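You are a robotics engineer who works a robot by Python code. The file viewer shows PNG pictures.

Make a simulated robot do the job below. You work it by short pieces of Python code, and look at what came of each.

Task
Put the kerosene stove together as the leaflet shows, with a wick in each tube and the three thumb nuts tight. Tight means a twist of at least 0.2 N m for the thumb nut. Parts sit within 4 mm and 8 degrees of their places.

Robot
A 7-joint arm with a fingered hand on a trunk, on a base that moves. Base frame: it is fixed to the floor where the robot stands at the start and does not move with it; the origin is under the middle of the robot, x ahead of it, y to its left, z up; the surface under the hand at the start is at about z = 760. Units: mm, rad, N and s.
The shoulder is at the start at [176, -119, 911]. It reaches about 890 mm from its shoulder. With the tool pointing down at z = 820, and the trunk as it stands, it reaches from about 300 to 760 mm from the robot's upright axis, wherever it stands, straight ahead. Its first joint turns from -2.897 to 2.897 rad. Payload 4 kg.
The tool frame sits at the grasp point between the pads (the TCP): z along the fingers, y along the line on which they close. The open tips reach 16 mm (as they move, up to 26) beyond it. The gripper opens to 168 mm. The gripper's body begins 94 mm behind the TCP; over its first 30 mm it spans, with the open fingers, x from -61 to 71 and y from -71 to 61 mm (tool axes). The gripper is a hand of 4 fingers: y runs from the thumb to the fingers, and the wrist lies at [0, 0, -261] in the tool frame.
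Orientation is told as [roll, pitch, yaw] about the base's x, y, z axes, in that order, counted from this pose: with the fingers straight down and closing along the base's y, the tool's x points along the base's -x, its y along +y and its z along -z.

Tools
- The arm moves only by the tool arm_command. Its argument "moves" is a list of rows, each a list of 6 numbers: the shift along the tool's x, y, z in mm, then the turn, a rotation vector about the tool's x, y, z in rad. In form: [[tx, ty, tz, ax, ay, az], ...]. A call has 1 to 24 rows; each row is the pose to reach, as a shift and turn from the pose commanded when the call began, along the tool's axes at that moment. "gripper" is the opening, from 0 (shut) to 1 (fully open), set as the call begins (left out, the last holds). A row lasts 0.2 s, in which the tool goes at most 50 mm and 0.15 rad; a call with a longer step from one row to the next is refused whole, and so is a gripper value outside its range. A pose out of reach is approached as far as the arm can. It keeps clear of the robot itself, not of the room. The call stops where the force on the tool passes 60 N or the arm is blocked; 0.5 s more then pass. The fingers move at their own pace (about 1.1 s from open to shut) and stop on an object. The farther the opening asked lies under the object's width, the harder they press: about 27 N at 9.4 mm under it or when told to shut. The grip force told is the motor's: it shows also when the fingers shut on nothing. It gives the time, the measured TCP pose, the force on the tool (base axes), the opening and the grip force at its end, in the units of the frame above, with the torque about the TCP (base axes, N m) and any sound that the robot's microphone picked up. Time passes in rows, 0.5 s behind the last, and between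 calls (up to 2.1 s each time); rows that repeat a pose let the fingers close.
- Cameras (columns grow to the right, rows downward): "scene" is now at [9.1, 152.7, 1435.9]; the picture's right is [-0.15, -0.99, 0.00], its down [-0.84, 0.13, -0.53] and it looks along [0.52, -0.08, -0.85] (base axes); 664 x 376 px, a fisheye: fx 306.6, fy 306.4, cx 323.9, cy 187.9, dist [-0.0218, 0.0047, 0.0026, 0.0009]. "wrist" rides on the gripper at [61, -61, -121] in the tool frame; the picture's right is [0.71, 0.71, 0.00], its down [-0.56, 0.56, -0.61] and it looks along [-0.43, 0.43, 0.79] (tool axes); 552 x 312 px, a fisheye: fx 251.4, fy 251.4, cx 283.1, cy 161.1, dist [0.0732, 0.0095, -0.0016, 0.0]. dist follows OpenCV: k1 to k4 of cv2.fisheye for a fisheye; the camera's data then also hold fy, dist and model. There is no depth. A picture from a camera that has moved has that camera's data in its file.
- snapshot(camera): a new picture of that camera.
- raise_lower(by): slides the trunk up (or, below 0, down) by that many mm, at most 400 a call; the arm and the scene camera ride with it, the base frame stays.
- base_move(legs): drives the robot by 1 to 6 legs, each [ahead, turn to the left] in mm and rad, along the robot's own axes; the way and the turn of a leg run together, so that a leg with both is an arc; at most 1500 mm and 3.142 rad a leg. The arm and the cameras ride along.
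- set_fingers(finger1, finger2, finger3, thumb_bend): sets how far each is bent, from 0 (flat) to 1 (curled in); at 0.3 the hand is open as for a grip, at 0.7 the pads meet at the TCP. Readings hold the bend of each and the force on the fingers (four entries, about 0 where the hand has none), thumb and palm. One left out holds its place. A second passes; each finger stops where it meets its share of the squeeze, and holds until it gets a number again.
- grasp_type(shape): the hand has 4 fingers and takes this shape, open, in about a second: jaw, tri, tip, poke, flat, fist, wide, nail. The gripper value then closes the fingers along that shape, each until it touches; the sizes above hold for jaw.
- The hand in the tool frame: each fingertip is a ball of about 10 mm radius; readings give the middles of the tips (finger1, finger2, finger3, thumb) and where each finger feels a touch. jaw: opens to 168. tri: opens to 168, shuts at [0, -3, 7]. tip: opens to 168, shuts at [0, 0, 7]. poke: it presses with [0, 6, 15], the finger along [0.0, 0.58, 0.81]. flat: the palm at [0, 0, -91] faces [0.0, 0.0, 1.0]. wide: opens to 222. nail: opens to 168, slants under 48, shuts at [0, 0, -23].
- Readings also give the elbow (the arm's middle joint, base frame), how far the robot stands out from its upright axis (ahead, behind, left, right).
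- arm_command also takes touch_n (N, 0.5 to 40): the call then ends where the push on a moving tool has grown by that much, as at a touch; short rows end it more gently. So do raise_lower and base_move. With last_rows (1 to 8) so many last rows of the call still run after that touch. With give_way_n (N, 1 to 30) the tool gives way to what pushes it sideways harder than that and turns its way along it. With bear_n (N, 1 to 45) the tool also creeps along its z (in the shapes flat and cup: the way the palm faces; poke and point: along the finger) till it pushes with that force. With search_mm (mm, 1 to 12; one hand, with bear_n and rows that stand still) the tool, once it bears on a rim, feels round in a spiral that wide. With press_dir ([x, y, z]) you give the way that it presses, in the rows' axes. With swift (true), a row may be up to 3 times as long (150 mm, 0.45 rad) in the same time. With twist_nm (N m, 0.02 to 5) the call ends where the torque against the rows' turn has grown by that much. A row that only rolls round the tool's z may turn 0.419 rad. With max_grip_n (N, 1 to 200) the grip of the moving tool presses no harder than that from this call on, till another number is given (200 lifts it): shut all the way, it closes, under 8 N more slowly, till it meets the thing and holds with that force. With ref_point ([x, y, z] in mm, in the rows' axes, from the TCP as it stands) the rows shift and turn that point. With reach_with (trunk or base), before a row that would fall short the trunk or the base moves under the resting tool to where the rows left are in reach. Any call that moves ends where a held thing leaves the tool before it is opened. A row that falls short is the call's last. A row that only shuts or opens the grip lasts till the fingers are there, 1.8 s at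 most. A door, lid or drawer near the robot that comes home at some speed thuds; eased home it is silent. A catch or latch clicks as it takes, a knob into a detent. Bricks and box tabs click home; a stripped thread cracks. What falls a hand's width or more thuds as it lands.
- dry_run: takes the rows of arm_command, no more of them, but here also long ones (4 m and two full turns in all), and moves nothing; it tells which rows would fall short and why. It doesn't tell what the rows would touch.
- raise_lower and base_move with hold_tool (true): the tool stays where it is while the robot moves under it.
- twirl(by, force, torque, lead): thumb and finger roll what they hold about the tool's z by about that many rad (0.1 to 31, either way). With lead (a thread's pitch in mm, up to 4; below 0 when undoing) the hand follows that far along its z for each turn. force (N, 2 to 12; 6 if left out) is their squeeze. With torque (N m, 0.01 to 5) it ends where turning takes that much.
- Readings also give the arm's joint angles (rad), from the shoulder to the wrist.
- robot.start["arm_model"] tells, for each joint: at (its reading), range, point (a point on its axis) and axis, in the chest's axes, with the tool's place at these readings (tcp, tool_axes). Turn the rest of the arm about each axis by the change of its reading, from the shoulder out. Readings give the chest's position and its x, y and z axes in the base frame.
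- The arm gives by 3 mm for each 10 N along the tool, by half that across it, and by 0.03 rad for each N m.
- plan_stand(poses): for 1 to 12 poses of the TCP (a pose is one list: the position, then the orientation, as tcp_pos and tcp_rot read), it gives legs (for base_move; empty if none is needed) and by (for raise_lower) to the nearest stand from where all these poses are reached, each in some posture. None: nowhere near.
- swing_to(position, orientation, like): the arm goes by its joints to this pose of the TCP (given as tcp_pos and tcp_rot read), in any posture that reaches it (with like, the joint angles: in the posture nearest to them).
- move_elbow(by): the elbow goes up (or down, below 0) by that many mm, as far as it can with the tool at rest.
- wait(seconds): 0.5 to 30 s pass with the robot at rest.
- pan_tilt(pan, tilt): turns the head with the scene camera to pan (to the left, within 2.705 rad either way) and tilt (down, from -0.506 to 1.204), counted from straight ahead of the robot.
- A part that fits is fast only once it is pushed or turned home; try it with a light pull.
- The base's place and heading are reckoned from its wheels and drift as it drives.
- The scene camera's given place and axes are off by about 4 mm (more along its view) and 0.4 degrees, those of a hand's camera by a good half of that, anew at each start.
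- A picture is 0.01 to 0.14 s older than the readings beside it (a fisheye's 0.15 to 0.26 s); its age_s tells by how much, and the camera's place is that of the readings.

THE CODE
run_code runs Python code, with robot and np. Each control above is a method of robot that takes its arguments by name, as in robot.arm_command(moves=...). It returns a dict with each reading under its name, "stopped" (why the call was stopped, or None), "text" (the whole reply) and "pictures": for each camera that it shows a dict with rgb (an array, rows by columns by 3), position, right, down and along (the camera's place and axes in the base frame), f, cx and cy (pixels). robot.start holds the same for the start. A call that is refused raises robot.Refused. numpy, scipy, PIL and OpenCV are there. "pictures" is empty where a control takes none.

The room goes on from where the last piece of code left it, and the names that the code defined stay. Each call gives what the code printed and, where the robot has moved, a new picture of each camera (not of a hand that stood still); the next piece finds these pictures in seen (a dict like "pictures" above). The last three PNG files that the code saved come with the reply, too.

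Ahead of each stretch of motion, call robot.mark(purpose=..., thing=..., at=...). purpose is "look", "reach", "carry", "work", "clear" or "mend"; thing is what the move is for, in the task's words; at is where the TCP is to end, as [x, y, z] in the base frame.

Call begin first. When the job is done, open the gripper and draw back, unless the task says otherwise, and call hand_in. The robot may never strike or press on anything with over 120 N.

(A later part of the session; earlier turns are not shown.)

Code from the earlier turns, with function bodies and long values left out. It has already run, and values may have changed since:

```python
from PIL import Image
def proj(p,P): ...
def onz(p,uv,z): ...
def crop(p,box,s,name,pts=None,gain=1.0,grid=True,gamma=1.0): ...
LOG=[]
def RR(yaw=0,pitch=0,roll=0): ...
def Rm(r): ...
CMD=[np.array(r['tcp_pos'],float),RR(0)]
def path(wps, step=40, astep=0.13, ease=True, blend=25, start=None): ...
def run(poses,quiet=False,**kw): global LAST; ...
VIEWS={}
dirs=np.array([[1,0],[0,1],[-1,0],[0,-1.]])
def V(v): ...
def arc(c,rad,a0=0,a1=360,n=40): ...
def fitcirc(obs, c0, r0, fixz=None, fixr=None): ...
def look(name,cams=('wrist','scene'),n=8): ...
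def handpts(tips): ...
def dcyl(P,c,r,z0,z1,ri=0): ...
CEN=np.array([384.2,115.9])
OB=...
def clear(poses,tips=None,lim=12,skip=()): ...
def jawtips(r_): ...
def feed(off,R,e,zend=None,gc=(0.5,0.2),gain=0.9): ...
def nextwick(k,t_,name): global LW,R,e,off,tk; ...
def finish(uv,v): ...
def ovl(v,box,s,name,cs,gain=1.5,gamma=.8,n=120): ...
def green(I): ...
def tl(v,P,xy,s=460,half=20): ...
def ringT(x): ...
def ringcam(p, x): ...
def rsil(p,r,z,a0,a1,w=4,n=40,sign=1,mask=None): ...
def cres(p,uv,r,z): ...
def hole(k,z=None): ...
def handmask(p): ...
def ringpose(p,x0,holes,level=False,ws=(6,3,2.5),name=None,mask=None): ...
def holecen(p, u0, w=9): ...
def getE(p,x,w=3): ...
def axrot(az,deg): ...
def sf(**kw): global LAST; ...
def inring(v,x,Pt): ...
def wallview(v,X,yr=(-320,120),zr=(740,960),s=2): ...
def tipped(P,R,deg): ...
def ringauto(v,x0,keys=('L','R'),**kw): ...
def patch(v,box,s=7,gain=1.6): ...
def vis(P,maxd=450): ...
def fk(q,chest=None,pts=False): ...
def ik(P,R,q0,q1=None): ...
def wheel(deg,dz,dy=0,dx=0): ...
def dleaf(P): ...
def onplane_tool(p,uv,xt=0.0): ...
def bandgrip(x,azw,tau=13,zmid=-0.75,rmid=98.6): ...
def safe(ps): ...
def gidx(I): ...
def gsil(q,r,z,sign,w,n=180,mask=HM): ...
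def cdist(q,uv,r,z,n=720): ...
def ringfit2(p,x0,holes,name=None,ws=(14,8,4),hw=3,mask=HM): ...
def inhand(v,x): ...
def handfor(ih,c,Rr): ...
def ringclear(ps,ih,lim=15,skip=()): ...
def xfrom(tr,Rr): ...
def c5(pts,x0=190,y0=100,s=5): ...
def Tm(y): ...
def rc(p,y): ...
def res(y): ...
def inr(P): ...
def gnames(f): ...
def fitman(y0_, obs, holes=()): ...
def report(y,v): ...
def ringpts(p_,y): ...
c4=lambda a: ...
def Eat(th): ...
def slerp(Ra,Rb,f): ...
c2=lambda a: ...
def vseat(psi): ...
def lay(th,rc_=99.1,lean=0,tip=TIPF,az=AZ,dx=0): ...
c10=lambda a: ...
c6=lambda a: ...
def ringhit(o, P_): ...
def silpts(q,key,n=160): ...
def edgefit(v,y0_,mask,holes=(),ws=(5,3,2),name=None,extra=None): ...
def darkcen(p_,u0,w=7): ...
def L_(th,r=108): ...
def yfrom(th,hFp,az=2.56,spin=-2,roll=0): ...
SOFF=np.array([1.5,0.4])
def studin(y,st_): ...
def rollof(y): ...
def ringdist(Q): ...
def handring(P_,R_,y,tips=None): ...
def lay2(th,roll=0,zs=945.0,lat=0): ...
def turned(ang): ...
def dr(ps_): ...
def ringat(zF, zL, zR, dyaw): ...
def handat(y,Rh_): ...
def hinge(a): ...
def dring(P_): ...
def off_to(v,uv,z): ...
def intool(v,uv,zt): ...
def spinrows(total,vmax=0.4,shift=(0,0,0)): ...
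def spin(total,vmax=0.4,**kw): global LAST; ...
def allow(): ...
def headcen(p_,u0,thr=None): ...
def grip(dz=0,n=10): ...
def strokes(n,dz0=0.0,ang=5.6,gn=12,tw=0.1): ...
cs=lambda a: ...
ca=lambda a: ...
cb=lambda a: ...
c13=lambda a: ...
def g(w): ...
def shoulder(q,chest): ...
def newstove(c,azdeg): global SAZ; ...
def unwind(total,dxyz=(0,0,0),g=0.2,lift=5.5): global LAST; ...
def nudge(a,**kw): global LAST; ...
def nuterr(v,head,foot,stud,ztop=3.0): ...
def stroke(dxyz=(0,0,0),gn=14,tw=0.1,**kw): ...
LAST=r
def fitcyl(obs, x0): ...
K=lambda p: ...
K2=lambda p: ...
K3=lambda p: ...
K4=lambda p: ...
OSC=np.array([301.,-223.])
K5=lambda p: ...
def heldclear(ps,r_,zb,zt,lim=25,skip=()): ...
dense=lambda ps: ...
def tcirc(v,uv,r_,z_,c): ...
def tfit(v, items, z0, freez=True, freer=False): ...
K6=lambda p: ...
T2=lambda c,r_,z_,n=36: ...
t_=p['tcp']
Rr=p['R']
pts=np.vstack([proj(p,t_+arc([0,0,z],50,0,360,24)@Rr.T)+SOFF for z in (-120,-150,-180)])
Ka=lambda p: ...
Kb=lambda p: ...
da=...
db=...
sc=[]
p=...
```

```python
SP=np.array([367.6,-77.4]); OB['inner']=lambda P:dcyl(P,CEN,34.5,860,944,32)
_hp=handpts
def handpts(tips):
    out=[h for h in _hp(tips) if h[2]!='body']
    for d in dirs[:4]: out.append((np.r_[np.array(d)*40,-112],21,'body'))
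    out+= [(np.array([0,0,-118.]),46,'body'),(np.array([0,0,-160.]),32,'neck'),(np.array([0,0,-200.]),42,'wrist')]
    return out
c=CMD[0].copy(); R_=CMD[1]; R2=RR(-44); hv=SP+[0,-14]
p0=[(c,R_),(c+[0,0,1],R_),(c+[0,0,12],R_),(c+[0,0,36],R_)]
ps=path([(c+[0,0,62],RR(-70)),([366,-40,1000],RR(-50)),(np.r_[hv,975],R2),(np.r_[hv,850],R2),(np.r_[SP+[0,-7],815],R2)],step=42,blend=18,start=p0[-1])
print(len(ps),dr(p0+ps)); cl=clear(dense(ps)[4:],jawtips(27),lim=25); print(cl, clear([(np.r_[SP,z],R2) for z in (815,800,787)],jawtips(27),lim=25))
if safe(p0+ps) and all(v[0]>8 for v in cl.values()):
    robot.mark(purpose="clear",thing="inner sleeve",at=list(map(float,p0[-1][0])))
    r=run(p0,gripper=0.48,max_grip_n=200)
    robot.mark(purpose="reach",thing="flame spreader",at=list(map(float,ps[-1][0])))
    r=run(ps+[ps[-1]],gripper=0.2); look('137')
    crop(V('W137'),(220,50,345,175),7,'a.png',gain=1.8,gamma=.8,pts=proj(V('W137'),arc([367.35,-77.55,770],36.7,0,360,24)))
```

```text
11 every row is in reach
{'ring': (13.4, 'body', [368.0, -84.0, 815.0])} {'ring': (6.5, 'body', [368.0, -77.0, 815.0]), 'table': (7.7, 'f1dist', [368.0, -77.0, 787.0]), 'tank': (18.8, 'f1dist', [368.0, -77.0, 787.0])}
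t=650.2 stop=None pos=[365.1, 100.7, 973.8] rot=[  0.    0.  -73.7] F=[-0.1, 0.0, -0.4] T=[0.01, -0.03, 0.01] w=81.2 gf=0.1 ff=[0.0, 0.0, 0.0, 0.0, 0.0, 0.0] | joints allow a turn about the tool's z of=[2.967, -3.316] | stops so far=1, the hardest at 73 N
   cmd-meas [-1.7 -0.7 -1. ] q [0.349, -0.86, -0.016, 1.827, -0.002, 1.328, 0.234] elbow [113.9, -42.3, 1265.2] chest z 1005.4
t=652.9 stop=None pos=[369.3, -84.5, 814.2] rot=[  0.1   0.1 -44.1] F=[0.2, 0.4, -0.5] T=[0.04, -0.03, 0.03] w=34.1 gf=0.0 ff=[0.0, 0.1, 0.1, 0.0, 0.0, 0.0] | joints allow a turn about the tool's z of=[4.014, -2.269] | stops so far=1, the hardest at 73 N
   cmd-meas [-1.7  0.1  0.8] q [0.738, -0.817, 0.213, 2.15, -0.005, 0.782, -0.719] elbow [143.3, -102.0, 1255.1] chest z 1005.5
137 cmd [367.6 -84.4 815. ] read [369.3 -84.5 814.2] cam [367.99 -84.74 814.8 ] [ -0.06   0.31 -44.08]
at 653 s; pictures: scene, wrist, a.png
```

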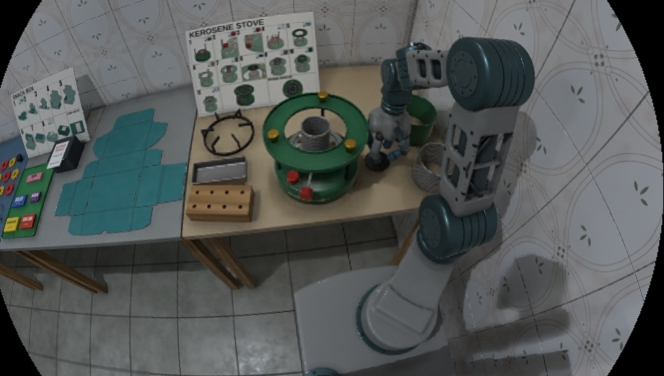

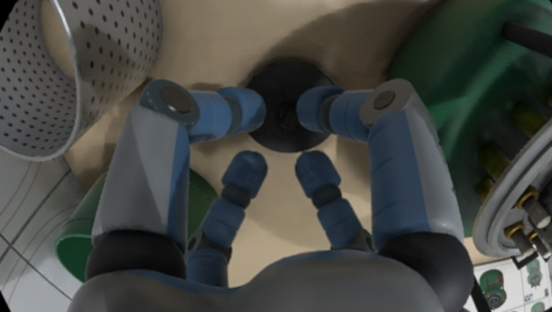

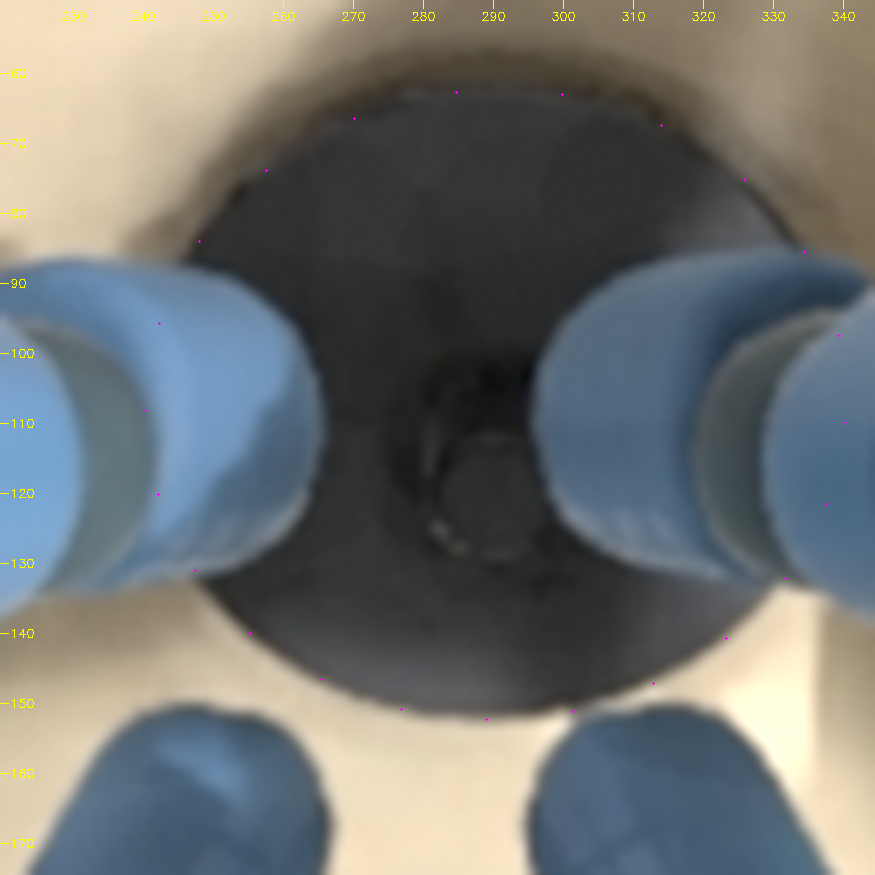

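```python
R_=R2; tg=np.array([367.4,-77.6])
ps=path([(np.r_[tg+[0,-2.5],801],R_),(np.r_[tg,794],R_),(np.r_[tg,785],R_)],step=5,blend=3)
assert safe(ps)
robot.mark(purpose="reach",thing="flame spreader",at=[367.4,-77.6,787])
r=run(ps,touch_n=2.5); look('138',cams=('wrist',))
crop(V('W138'),(230,90,335,195),7,'a.png',gain=2.2,gamma=.8)
```

```text
t=655.2 stop=stopped in row 8: the force on the tool changed by as much as was asked; the commanded pose now lies on the row's line, as far along as the tool got pos=[368.2, -78.4, 786.6] rot=[  0.1   0.1 -44.1] F=[0.1, 0.0, 0.6] T=[0.02, -0.01, -0.01] w=34.2 gf=0.0 ff=[0.3, 0.1, 0.5, 0.0, 0.0, 0.0] | touch=[None, None, [-27.5, 0.1, 17.5], None] | joints allow a turn about the tool's z of=[4.014, -2.269] | stops so far=1, the hardest at 73 N | stopped in row 8=the force on the tool changed by as much as was asked; the commanded pose now lies on the row's line, as far along as the tool got
   cmd-meas [0. 0. 0.] q [0.771, -0.883, 0.298, 2.152, -0.005, 0.695, -0.688] elbow [158.8, -102.6, 1246.8] chest z 1005.4
138 cmd [368.2 -78.4 786.6] read [368.2 -78.4 786.6] cam [367.63 -78.65 787.11] [  0.08   0.36 -44.01]
at 655 s; pictures: scene, wrist, a.png
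```

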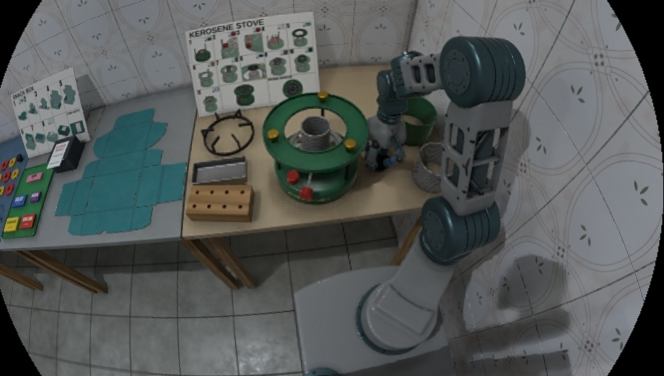

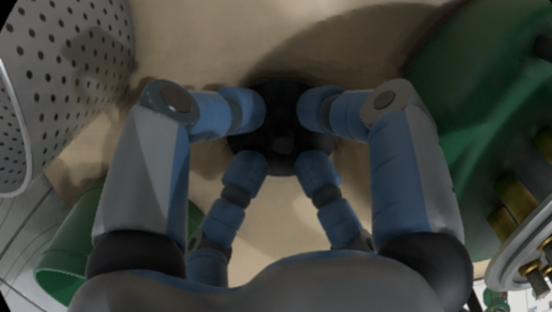

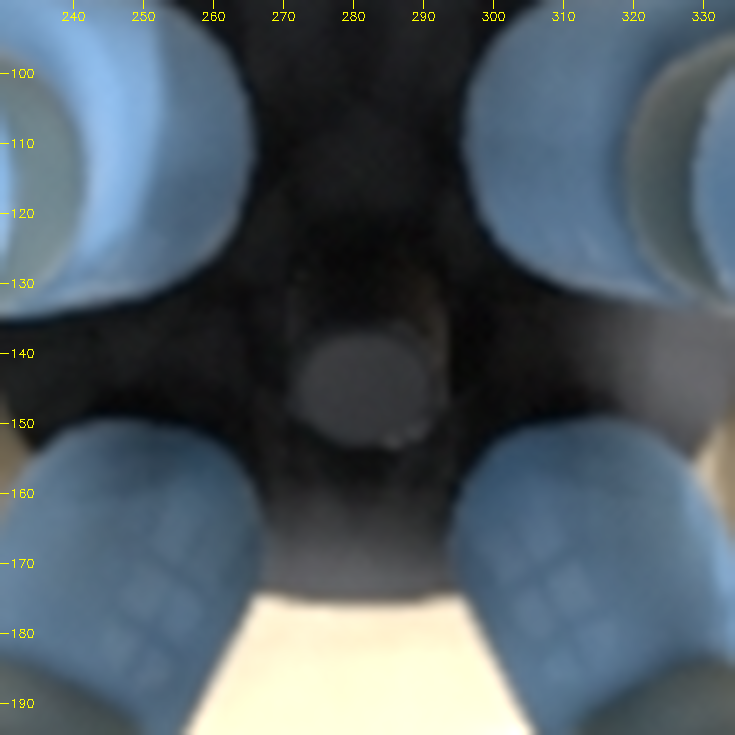

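```python
r=grip(0.5,9); look('139',cams=('wrist',))
crop(V('W139'),(230,90,335,195),7,'a.png',gain=2.2,gamma=.8)
```

```text
t=656.9 stop=None pos=[368.3, -78.3, 786.7] rot=[  0.1   0.3 -43.8] F=[0.4, -0.1, 1.1] T=[0.03, -0.03, -0.01] w=11.0 gf=6.1 ff=[7.6, 7.8, 7.1, 0.1, 4.5, 0.0] | touch=[[7.7, 0.4, 8.0], [-1.0, 8.1, 7.7], [-8.3, -0.9, 7.0], [-1.2, -7.3, 6.3]] | joints allow a turn about the tool's z of=[4.014, -2.269] | stops so far=1, the hardest at 73 N
   cmd-meas [-0.1 -0.1  0.4] q [0.773, -0.883, 0.297, 2.154, -0.007, 0.695, -0.689] elbow [158.8, -102.6, 1246.8] chest z 1005.4
[[12.6, 0.0, 6.7], [0.6, 13.3, 6.5], [-15.1, 0.1, 7.6], [0.2, -13.5, 6.0]]
139 cmd [368.2 -78.4 787.1] read [368.3 -78.3 786.7] cam [367.69 -78.53 787.25] [  0.13   0.36 -43.98]
at 657 s; pictures: scene, wrist, a.png
```

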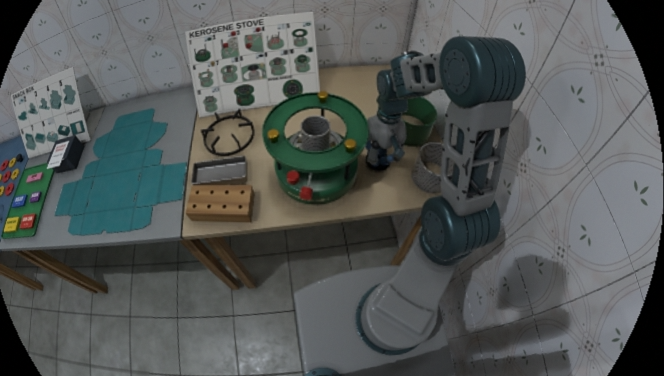

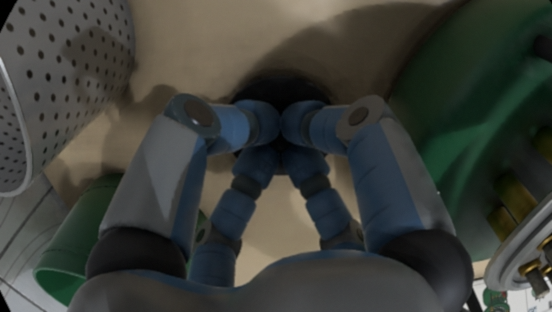

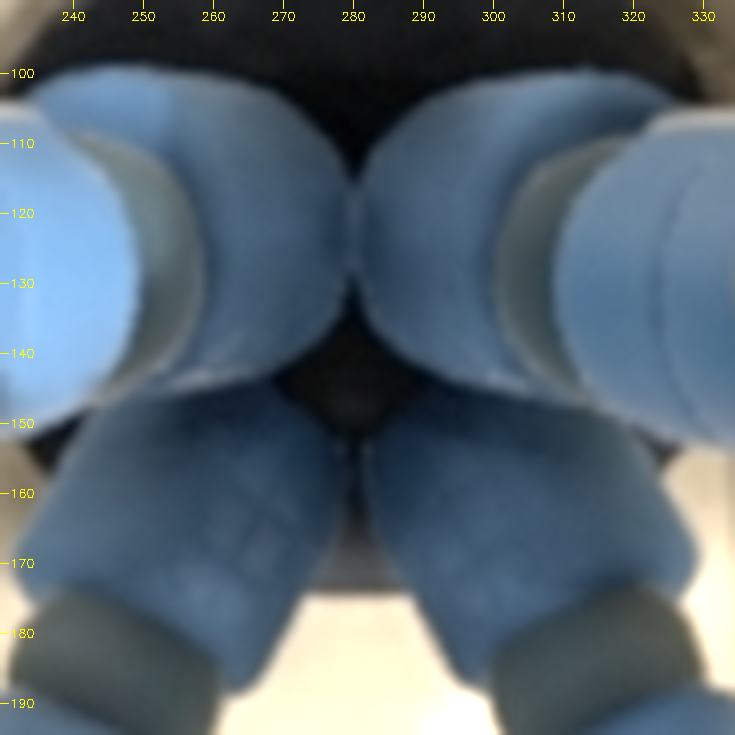

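```python
c=CMD[0].copy(); R_=CMD[1]; ISR=np.array([363.4,100.0])
p0=[(c+[0,-0.5,4],R_),(c+[0,-3,12],R_)]
ps=path([(c+[0,-12,35],R_),(c+[0,-12,195],R_),([366,-45,1018],R_),([364,80,1018],R_),(np.r_[ISR,1000],R_),(np.r_[ISR,984],R_)],step=40,blend=14,start=p0[-1])
ps=p0+ps
print(len(ps),dr(ps)); cl=clear(dense(ps),lim=25); print(cl)
hc=heldclear(dense(ps),37,26.5,17,skip=('table',)); print(hc)
if safe(ps) and all(v[0]>6 for v in list(cl.values())+list(hc.values())):
    robot.mark(purpose="carry",thing="flame spreader",at=[363.4,100.,984])
    r=run(ps+[ps[-1]]); look('140')
    crop(V('W140'),(200,10,370,190),5,'a.png',gamma=.7)
    crop(V('S140'),(280,90,350,160),13,'b.png',gain=1.5,gamma=.8)
```

```text
14 every row is in reach
{'table': (8.2, 'f3dist', [368.0, -79.0, 788.0]), 'tank': (23.9, 'f1prox', [368.0, -79.0, 788.0]), 'ring': (12.1, 'body', [368.0, -80.0, 793.0]), 'inner': (22.6, 'f3dist', [363.0, 100.0, 984.0])}
{'inner': (13.6, [363.0, 100.0, 984.0])}
t=660.3 stop=None pos=[362.5, 100.8, 986.3] rot=[  0.    0.3 -43.8] F=[0.0, -0.4, -0.4] T=[0.01, -0.03, 0.0] w=10.9 gf=9.0 ff=[8.4, 7.9, 8.7, 0.0, 6.5, 0.0] | touch=[[5.8, 0.2, 6.3], [0.1, 7.5, 7.1], [-7.8, -1.6, 7.0], [-0.2, -7.0, 5.9]] | joints allow a turn about the tool's z of=[3.491, -2.793] | stops so far=1, the hardest at 73 N
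   cmd-meas [ 0.9 -0.8 -2.3] q [0.396, -0.918, 0.0, 1.77, -0.024, 1.374, -0.255] elbow [114.3, -47.7, 1267.3] chest z 1005.5
140 cmd [363.4 100.  984. ] read [362.5 100.8 986.3] cam [362.11  99.25 984.96] [ -0.08   0.33 -43.88]
at 660 s; pictures: scene, wrist, a.png, b.png
```

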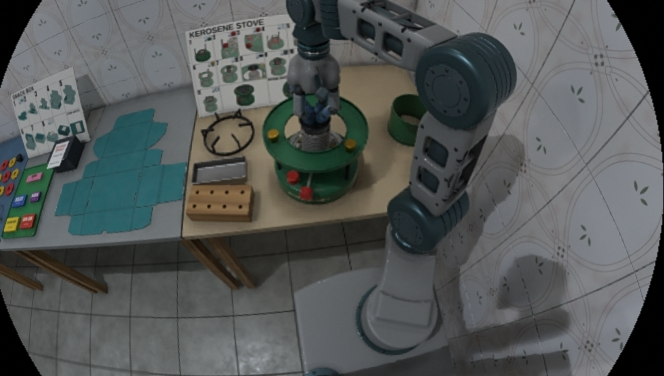

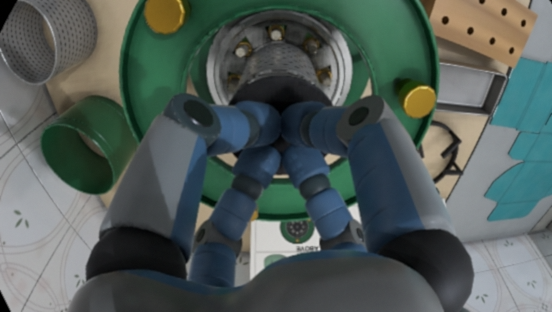

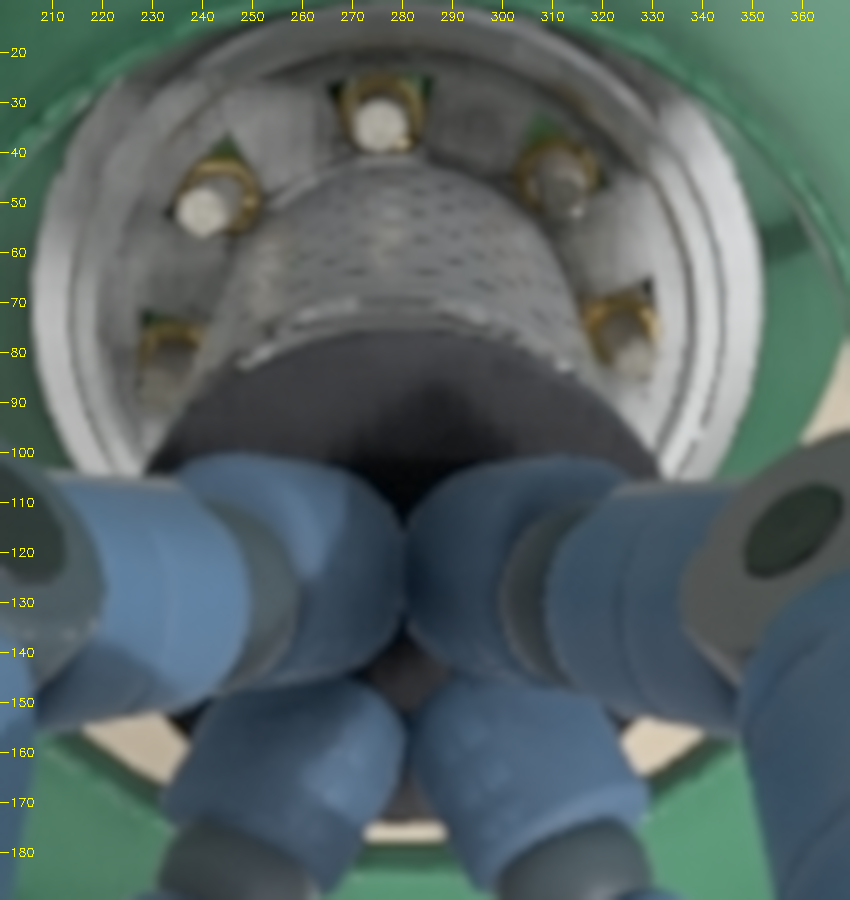

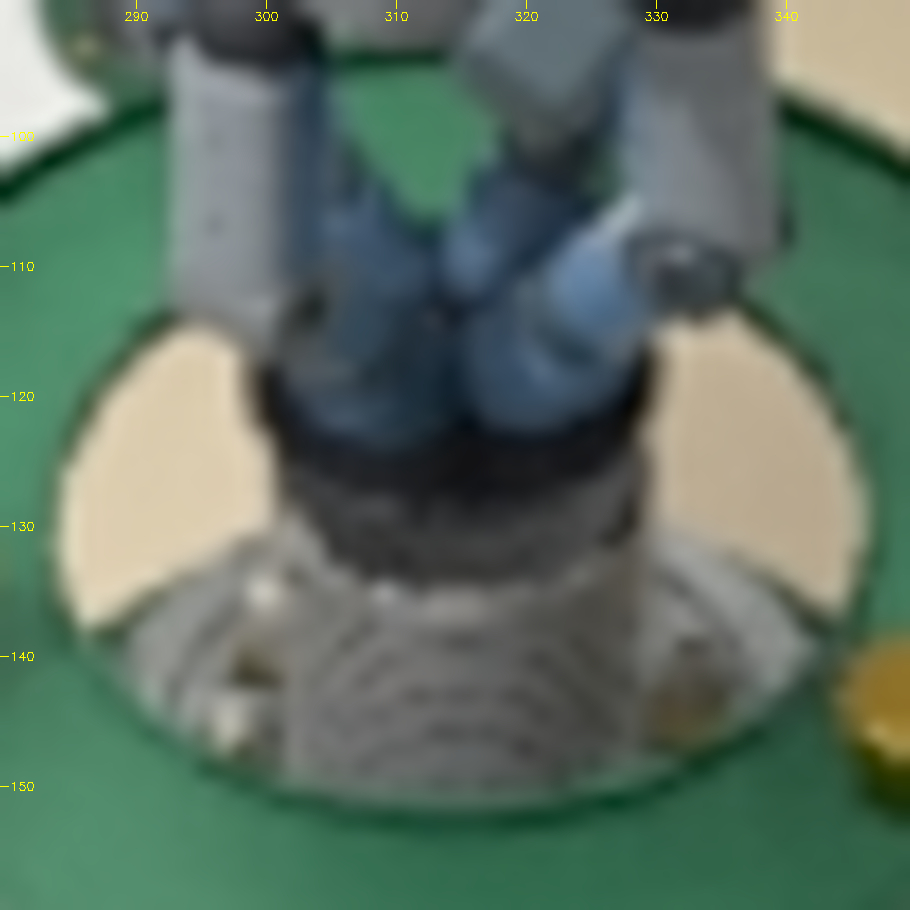

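```python
K7=lambda p:c5(p,200,10,5); v='W140'
dsc=[(K7([(395,328),(470,333),(540,357),(600,400),(655,470),(300,345),(230,380),(180,425),(145,470),(405,822),(165,715),(635,715)]),36.7,0)]
a_=tfit(v,dsc,17.5); a2=tfit(v,dsc,17.5,False)
b_=tfit(v,[(K7([(330,307),(400,301),(470,309),(290,322)]),33.2,0)],986.3-943.5,False)
d_=tfit(v,[(K7([(380,113),(218,195),(557,178),(622,331),(172,360)]),44.7,0)],986.3-864,False)
d2=tfit(v,[(K7([(380,113),(218,195),(557,178),(622,331),(172,360)]),44.7,0)],986.3-864)
print(Rm(LAST)@np.r_[b_[:2]-a2[:2],0], Rm(LAST).T@np.r_[ISR-LAST['tcp_pos'][:2],0])
p=V('S140')
print(proj(p,np.array([[362.5,100.8,968.8],[363.4,100,943.5]]))+SOFF)
```

```text
[-0.24 -0.48 18.19  0.  ] rms 0.38
[-0.03 -0.63 17.5  -0.  ] rms 0.42
[-1.3  -0.67 42.8   0.  ] rms 0.19
[ -1.92  -1.62 122.3    0.  ] rms 0.34
[ -1.59  -1.88 118.99   0.  ] rms 0.06
[ 0.88 -0.91 -0.01] [-1.2   0.05 -0.01]
[[315.04 118.18]
 [315.46 125.53]]
at 660 s; pictures: none, as the robot has not moved
```

```python
tg=np.array([363.7,99.5])
ps=path([(np.r_[tg,976],R_),(np.r_[tg,959.5],R_)],step=4,blend=2)
robot.mark(purpose="carry",thing="flame spreader",at=[363.7,99.5,963])
r=run(ps,touch_n=2.5); look('141')
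crop(V('W141'),(200,10,370,190),5,'a.png',gamma=.7)
crop(V('S141'),(280,90,350,160),13,'b.png',gain=1.5,gamma=.8)
```

```text
t=662.6 stop=stopped in row 8: the force on the tool changed by as much as was asked; the commanded pose now lies on the row's line, as far along as the tool got pos=[362.2, 100.0, 962.1] rot=[  0.1   0.3 -44.1] F=[-0.4, 0.0, 0.1] T=[-0.03, -0.02, 0.0] w=11.4 gf=9.2 ff=[8.3, 8.1, 10.0, 0.1, 7.2, 0.0] | touch=[[6.3, -0.4, 6.0], [0.2, 8.1, 7.2], [-8.5, 0.2, 7.5], [0.0, -6.6, 6.9]] | joints allow a turn about the tool's z of=[3.491, -2.793] | stops so far=1, the hardest at 73 N | stopped in row 8=the force on the tool changed by as much as was asked; the commanded pose now lies on the row's line, as far along as the tool got
   cmd-meas [0. 0. 0.] q [0.407, -0.932, 0.014, 1.833, -0.017, 1.295, -0.26] elbow [119.9, -45.2, 1268.2] chest z 1005.4
141 cmd [362.2 100.  962.1] read [362.2 100.  962.1] cam [361.28 100.07 963.57] [  0.04   0.35 -44.  ]
at 663 s; pictures: scene, wrist, a.png, b.png
```

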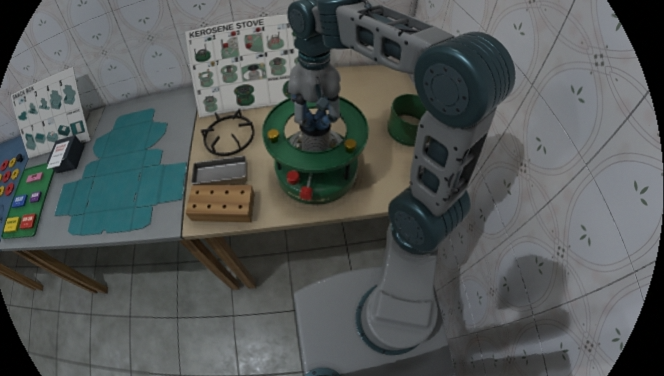

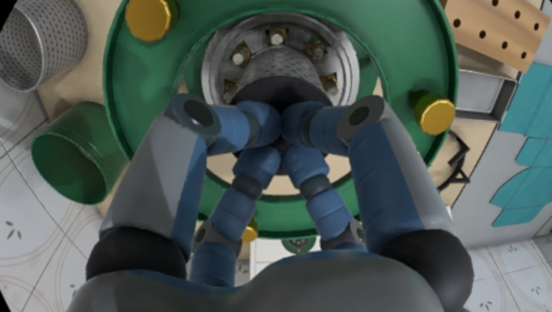

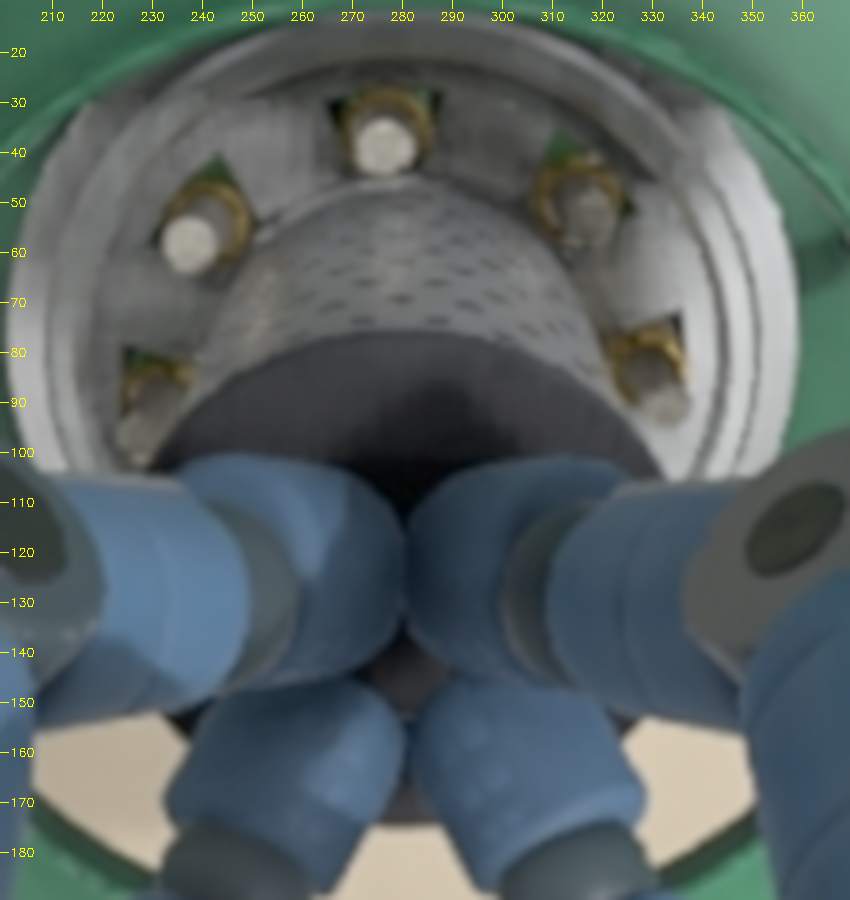

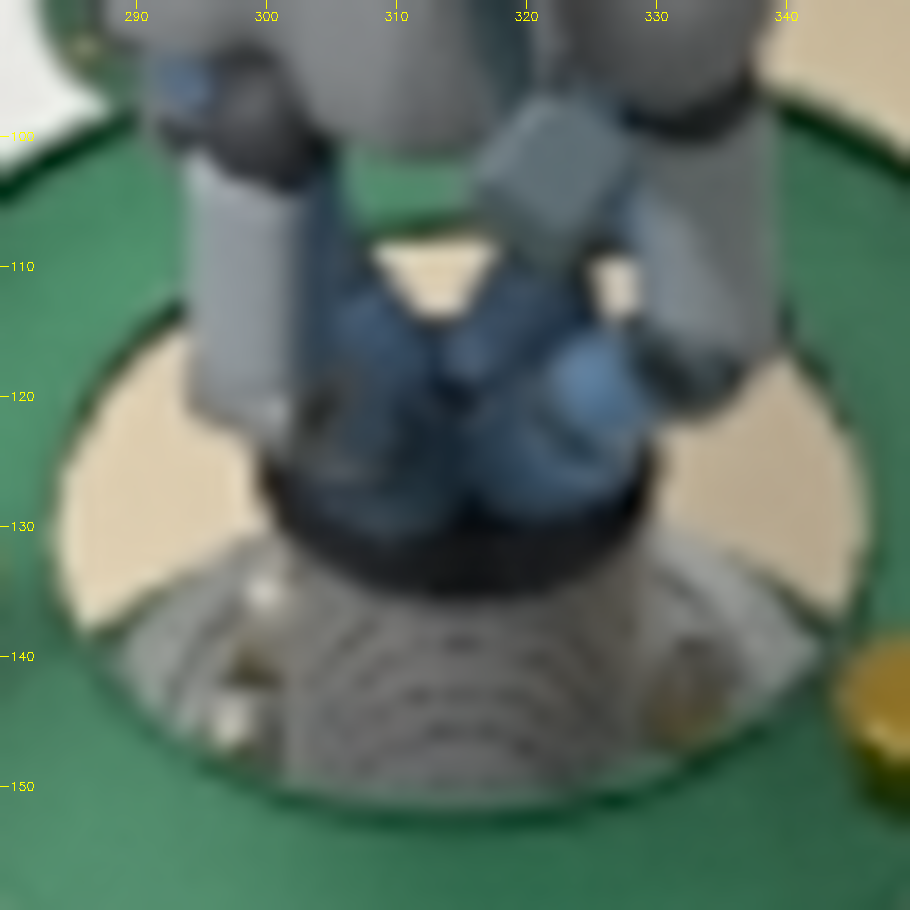

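```python
import re
rows=[]
for t in LOG:
    try:
        g=lambda k:np.array(eval(re.search(k+r': (\[[^\]]*\])',t).group(1)))
        rows.append(np.r_[g('tcp_pos'),np.degrees(g('tcp_rot')[2]),g('elbow'),g('joint angles'),g('robot x, y, heading')[0]])
    except Exception as e: pass
rows=np.array(rows); np.set_printoptions(linewidth=200,suppress=True)
print(rows[np.argsort(rows[:,5])[:6]].round(2)); print(rows[np.argsort(rows[:,1])[:6]].round(2))
p=V('S137'); crop(p,(380,40,560,376),3,'a.png',gain=1.5,pts=np.vstack([proj(p,np.array([[x,y,z] for x in np.arange(-100,850,40)],float))+SOFF for y,z in ((-315,760),(-315,0))]))
print(robot.start['arm_model'])
```

```text
[[ 633.6  -113.6   795.8   -90.18  349.   -146.9  1014.3     1.24   -1.28    1.42    0.12   -0.28    1.6     0.33  -31.5 ]
 [ 633.6  -113.5   795.8   -90.13  348.7  -142.9  1007.9     1.24   -1.28    1.42    0.12   -0.28    1.6     0.33  -31.5 ]
 [ 300.1   143.7  1000.6    -4.93  212.1  -119.1  1255.6     0.4    -1.96   -0.34    2.04    0.81    1.4    -0.72   -0.7 ]
 [ 295.1   154.    891.8   -11.92  214.6  -110.1  1234.4     0.03   -1.5    -0.55    2.53    0.3     1.15   -0.16   -0.7 ]
 [ 235.4   109.8   850.7     1.78  113.7  -107.3  1256.8     0.5    -1.55   -0.25    2.48    0.      0.91   -0.55  -81.8 ]
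 [ 296.    153.4   903.8   -11.97  208.5  -103.5  1255.9     0.32   -1.77   -0.34    2.37    0.27    1.11   -0.16   -0.7 ]]
[[ 695.1  -167.8   788.5    35.35  424.8   -91.1  1118.3     0.13    0.16    1.      0.94    0.      1.21   -2.48  -31.5 ]
 [ 695.   -167.7   788.3    35.35  424.8   -91.1  1118.3     0.13    0.16    1.      0.94    0.      1.21   -2.48  -31.5 ]
 [ 692.7  -163.8   798.9   -90.13  417.5   -99.6  1127.2     0.3    -0.08    0.96    0.97   -0.01    1.21   -0.22  -31.5 ]
 [ 691.8  -162.3   788.9   -90.13  421.   -103.3  1119.3     0.3    -0.08    0.97    0.98   -0.01    1.19   -0.22  -31.5 ]
 [ 690.4  -159.1   803.9   -90.01  415.3   -99.9  1126.6     0.3    -0.08    0.94    0.98   -0.01    1.22   -0.21  -31.5 ]
 [ 688.4  -158.4   816.8    35.35  420.3   -77.6  1137.8     0.11    0.17    0.92    0.98    0.      1.24   -2.47  -31.5 ]]
{'at': [0.79587, -0.82502, -0.18134, 1.43134, 0.00035, 1.89159, -1.542], 'range': [[-2.86234, 2.86234], [-2.35619, 2.35619], [-1.46608, 2.05949], [0.03491, 2.56563], [-1.46608, 1.46608], [-2.00713, 2.00713], [-3.00197, 3.00197]], 'point': [[60.0, 0.0, -159.7], [176.1, -118.6, -79.7], [176.1, -118.6, 0.1], [164.2, -118.9, 264.5], [353.5, -113.4, 365.3], [424.6, -111.3, 388.9], [424.6, -111.3, 318.9]], 'axis': [[0.0, 0.0, -1.0], [0.0, 0.0, -1.0], [-0.0292, 0.9996, 0.0], [-0.0292, 0.9996, 0.0], [0.3151, 0.0092, -0.949], [-0.0289, 0.9996, 0.0001], [0.0, 0.0001, -1.0]], 'slides': [False, False, False, False, False, False, False], 'tcp': [424.6, -111.3, 128.1], 'tool_axes': [[-1.0, -0.0001, 0.0], [-0.0001, 1.0, 0.0001], [0.0, 0.0001, -1.0]]}
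at 663 s; pictures: a.png
```

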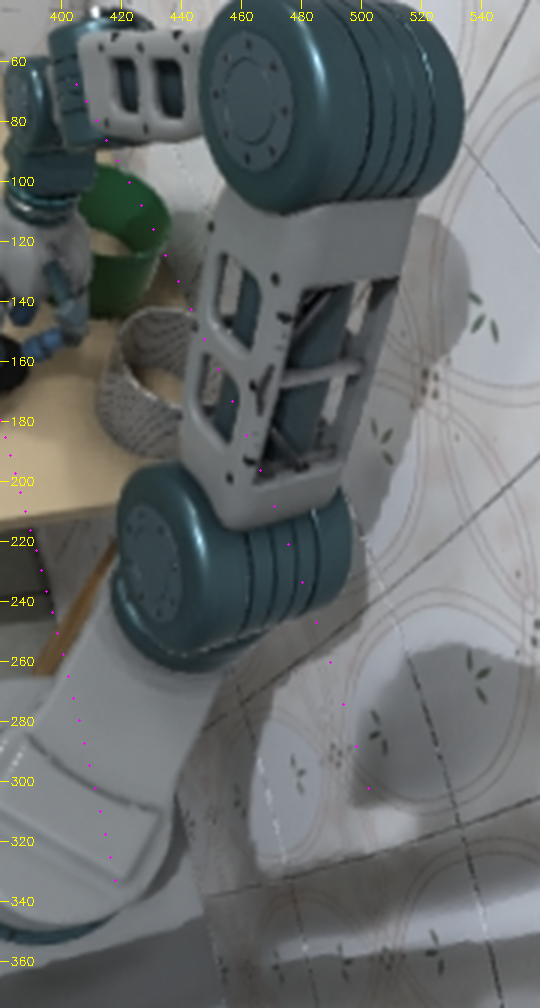

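```python
p=V('S130'); print('table edge',onz(p,np.array([(421,103),(441,141),(459,182),(465,199)],float)-SOFF,760.5).round())
OB['inner']=lambda P:np.minimum(dcyl(P,CEN,37,860,946),dcyl(P,CEN,6,945,960)); OB['wall']=lambda P:P[:,1]+313
c=CMD[0].copy(); R_=CMD[1]; R2=RR(-45)
p0=[(c,R_),(c+[0,0,2],R_),(c+[0,0,14],R_)]
ps=path([(c+[0,0,45],R2),(np.r_[OSC+[8,45],1000],R2),(np.r_[OSC+[0,3],950],R2),(np.r_[OSC,884],R2)],step=42,blend=22,start=p0[-1])
print(len(ps),dr(p0+ps)); cl=clear(ps[1:],jawtips(75),lim=25); print(cl, clear([(np.r_[OSC,z],R2) for z in (870,860,846)],jawtips(75),lim=25))
if safe(p0+ps) and all(v[0]>8 for v in cl.values()):
    robot.mark(purpose="clear",thing="flame spreader",at=list(map(float,p0[-1][0])))
    r=run(p0,gripper=0.2,max_grip_n=200)
    robot.mark(purpose="reach",thing="outer sleeve",at=list(map(float,ps[-1][0])))
    r=run(ps+[ps[-1]],gripper=0.77); look('142'); print(r['fingertips'])
    crop(V('W142'),(180,0,390,200),5,'a.png',gain=1.2,gamma=.8,pts=proj(V('W142'),arc(np.r_[OSC,846],56,0,360,24)))
    crop(V('S142'),(255,85,375,210),8,'b.png',gain=1.5,gamma=0.85)
```

```text
table edge [[ 607. -304.  760.]
 [ 428. -310.  760.]
 [ 271. -310.  760.]
 [ 213. -307.  760.]]
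12 every row is in reach
{'wall': (19.8, 'f3prox', [301.0, -223.0, 884.0])} {'wall': (19.8, 'f3prox', [301.0, -223.0, 846.0]), 'outer': (10.2, 'f1dist', [301.0, -223.0, 846.0])}
t=664.2 stop=None pos=[362.9, 101.4, 975.5] rot=[  0.1   0.3 -43.8] F=[0.7, -1.0, 0.7] T=[-0.01, -0.01, -0.01] w=34.7 gf=0.1 ff=[0.1, 0.0, 0.0, 0.1, 0.0, 0.1] | joints allow a turn about the tool's z of=[3.491, -2.793] | stops so far=1, the hardest at 73 N
   cmd-meas [-0.7 -1.4  0.6] q [0.398, -0.918, 0.007, 1.796, -0.023, 1.339, -0.26] elbow [117.0, -45.1, 1267.7] chest z 1005.5
t=666.9 stop=None pos=[302.6, -223.4, 886.6] rot=[ -0.1  -0.1 -44.7] F=[0.4, 0.4, 0.7] T=[0.01, -0.01, 0.0] w=130.4 gf=0.1 ff=[0.0, 0.0, 0.0, 0.0, 0.0, 0.1] | joints allow a turn about the tool's z of=[4.538, -1.92] | stops so far=1, the hardest at 73 N
   cmd-meas [-1.6  0.4 -2.6] q [1.014, -0.733, -0.012, 2.136, 0.005, 1.016, -1.077] elbow [44.3, -150.1, 1269.5] chest z 1005.5
142 cmd [ 301. -223.  884.] read [ 302.6 -223.4  886.6] cam [ 301.29 -224.77  888.28] [ -0.18  -0.06 -44.8 ]
[[73.5, 0.1, 7.0], [-0.3, 74.3, 6.8], [-74.0, 0.2, 6.5], [0.4, -74.5, 6.8]]
at 667 s; pictures: scene, wrist, a.png, b.png
```

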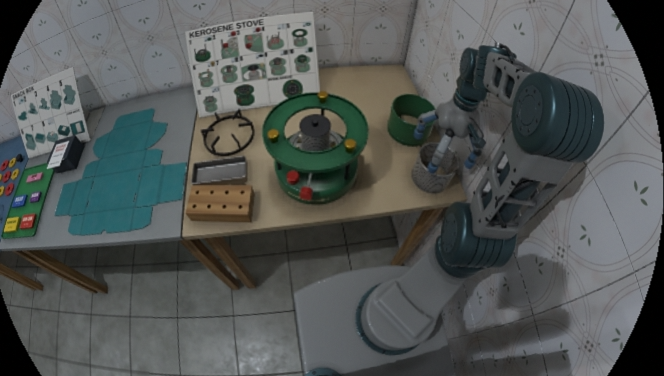

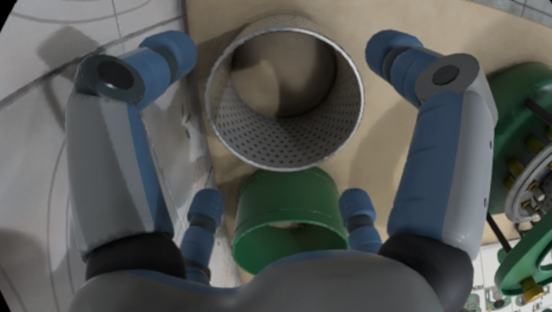

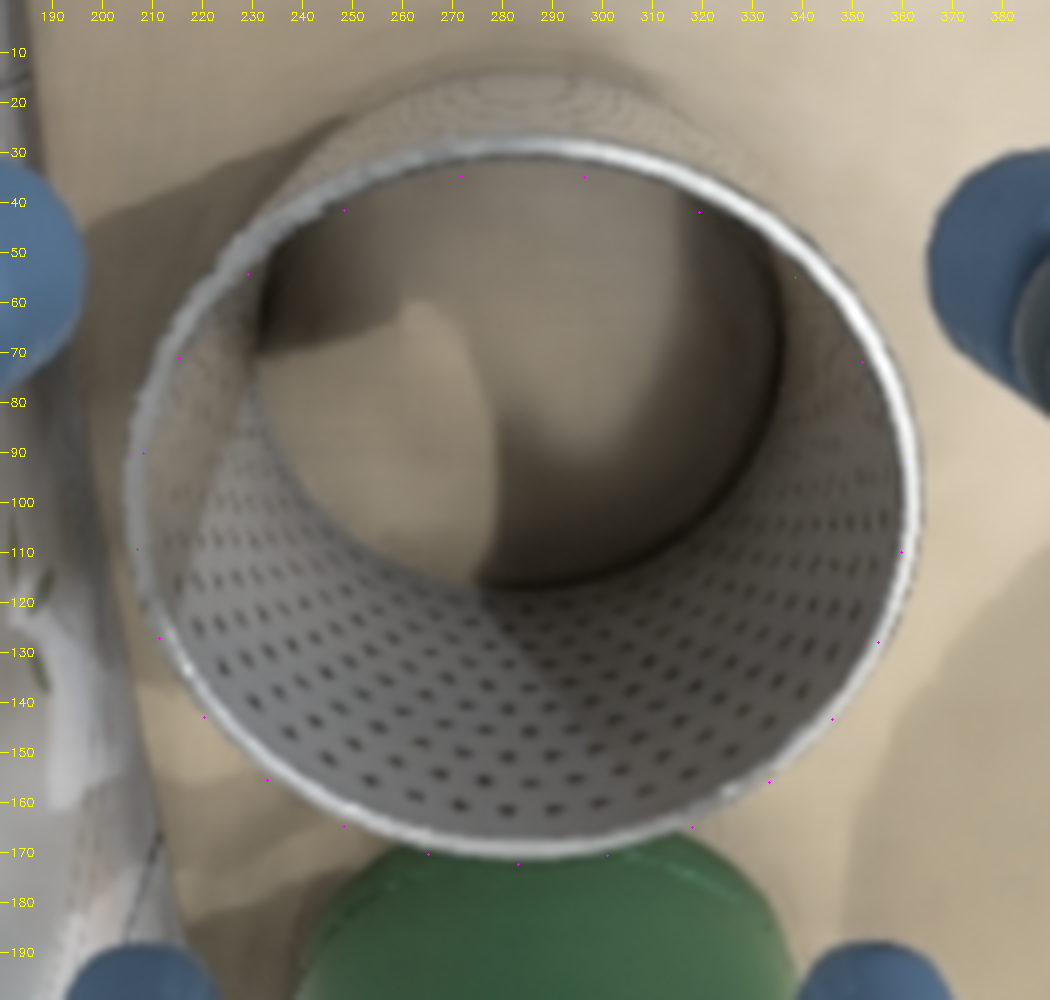

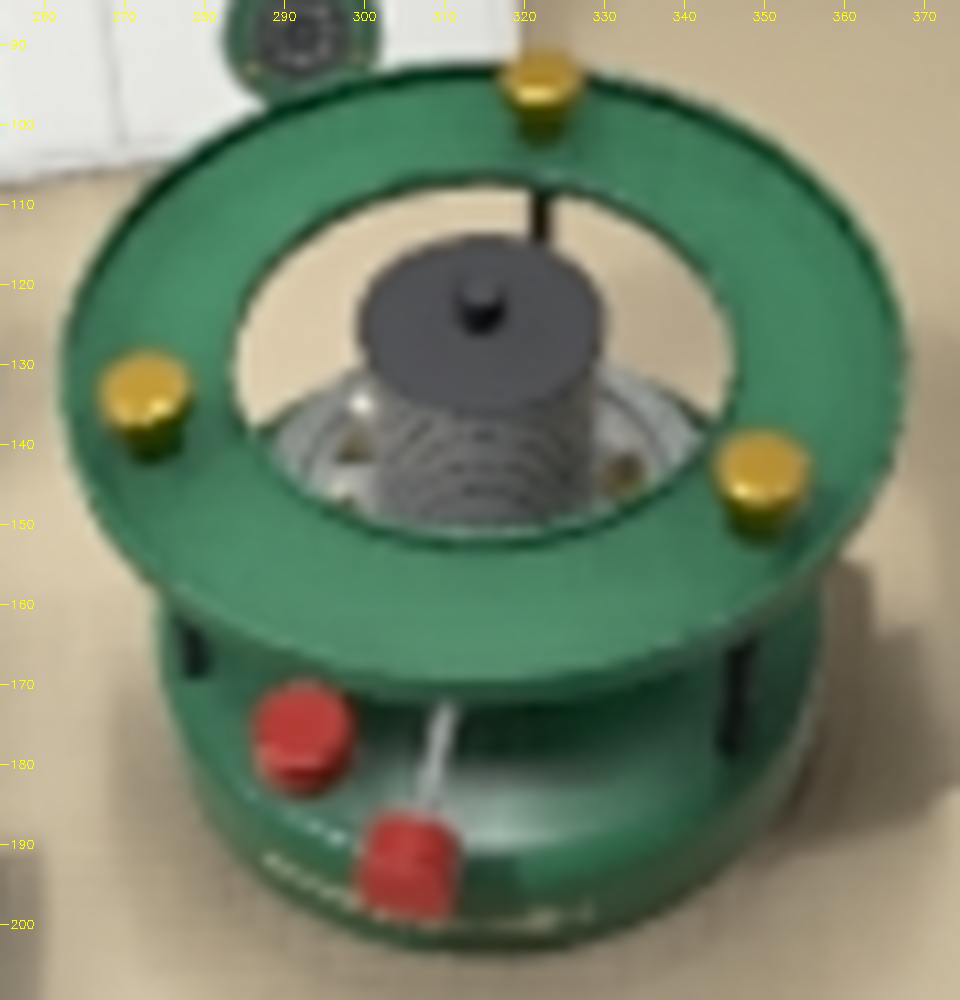

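```python
K8=lambda p:c5(p,180,0,5); v='W142'
rim=K8([(530,145),(640,162),(740,210),(830,290),(890,390),(913,490),(895,620),(830,720),(730,793),(620,840),(520,849),(400,830),(290,780),(195,680),(142,560),(135,460),(165,355),(240,255),(340,185),(440,153)])
bi=K8([(785,340),(760,445),(700,525),(600,577),(510,588),(400,570),(310,510),(258,350),(265,290)]); bo=K8([(520,67),(420,83),(340,125)])
b_=tfit(v,[(bi,54.8,0),(bo,57.2,0)],886.6-760.5,False,True)
for rr in (55,56,57):
    a_=tfit(v,[(rim,rr,0)],40); print('  top z',886.6-a_[2], 'xy',(Rm(LAST)@np.r_[a_[:2],0])[:2]+LAST['tcp_pos'][:2])
ims=[]
for k in ('S133','S135','S141','S142'):
    crop(V(k),(322,128,346,154),12,'t.png',gain=1.8,gamma=1.0,grid=False); ims.append(np.array(Image.open('t.png')))
Image.fromarray(np.hstack(ims)).save('a.png')
```

```text
[  5.45  -2.4  126.1   -1.02] rms 0.89
[ 5.24 -1.93 39.07  0.  ] rms 0.6
  top z 847.5280548679918 xy [ 297.52 -221.09]
[ 4.25 -0.9  41.97 -0.  ] rms 0.6
  top z 844.6264584907608 xy [ 298.95 -221.05]
[ 3.26  0.13 44.88 -0.  ] rms 0.6
  top z 841.7248609034414 xy [ 300.37 -221.02]
at 667 s; pictures: t.png, a.png
```

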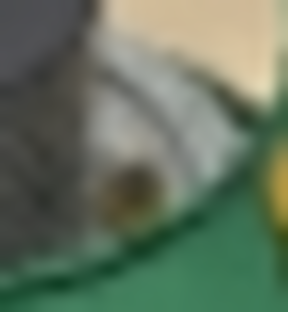

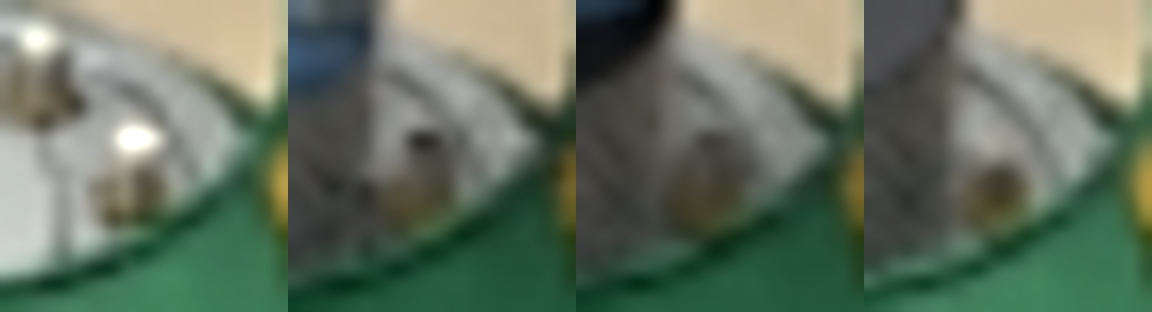

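```python
OSC[:]=[298.2,-221.1]; R_=R2
tg=np.array([297.2,-221.0,845.8])
ps=path([(np.r_[tg[:2],868],R_),(tg,R_)],step=12,blend=5)
assert safe(ps)
robot.mark(purpose="reach",thing="outer sleeve",at=list(map(float,tg)))
r=run(ps,touch_n=6)
if not r['stopped']:
    r=grip(0,14); look('143',cams=('wrist',))
    crop(V('W143'),(160,10,400,230),4,'a.png',gain=1.2,gamma=.8)
```

```text
t=668.8 stop=None pos=[299.3, -220.7, 849.8] rot=[ -0.1  -0.2 -44.7] F=[0.2, -0.4, 0.6] T=[0.0, 0.01, 0.0] w=130.4 gf=0.0 ff=[0.0, 0.0, 0.0, 0.0, 0.0, 0.1] | joints allow a turn about the tool's z of=[4.538, -1.92] | stops so far=1, the hardest at 73 N
   cmd-meas [-2.1 -0.3 -4. ] q [1.049, -0.791, 0.063, 2.201, 0.005, 0.874, -1.052] elbow [66.0, -157.8, 1265.9] chest z 1005.5
t=670.5 stop=None pos=[299.0, -220.8, 849.7] rot=[ -0.1  -0.2 -44.7] F=[0.7, -0.7, 0.6] T=[0.06, 0.01, 0.0] w=107.0 gf=13.5 ff=[12.2, 12.8, 12.7, 0.0, 13.3, 0.0] | mean force=[-0.03, 0.14, -0.04] | touch=[[56.8, 0.0, 7.2], [0.2, 55.8, 6.7], [-55.6, -0.2, 6.8], [-0.8, -57.4, 5.7]] | joints allow a turn about the tool's z of=[4.538, -1.92] | stops so far=1, the hardest at 73 N
   cmd-meas [-1.8 -0.2 -3.9] q [1.051, -0.791, 0.063, 2.203, 0.005, 0.874, -1.052] elbow [62.8, -157.7, 1262.9] chest z 1005.5
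[[63.4, -0.3, 6.9], [0.1, 62.2, 7.2], [-62.2, 0.1, 7.2], [-0.1, -63.5, 5.6]]
143 cmd [ 297.2 -221.   845.8] read [ 299.  -220.8  849.7] cam [ 297.89 -221.54  849.09] [ -0.13  -0.22 -44.74]
at 671 s; pictures: scene, wrist, a.png
```

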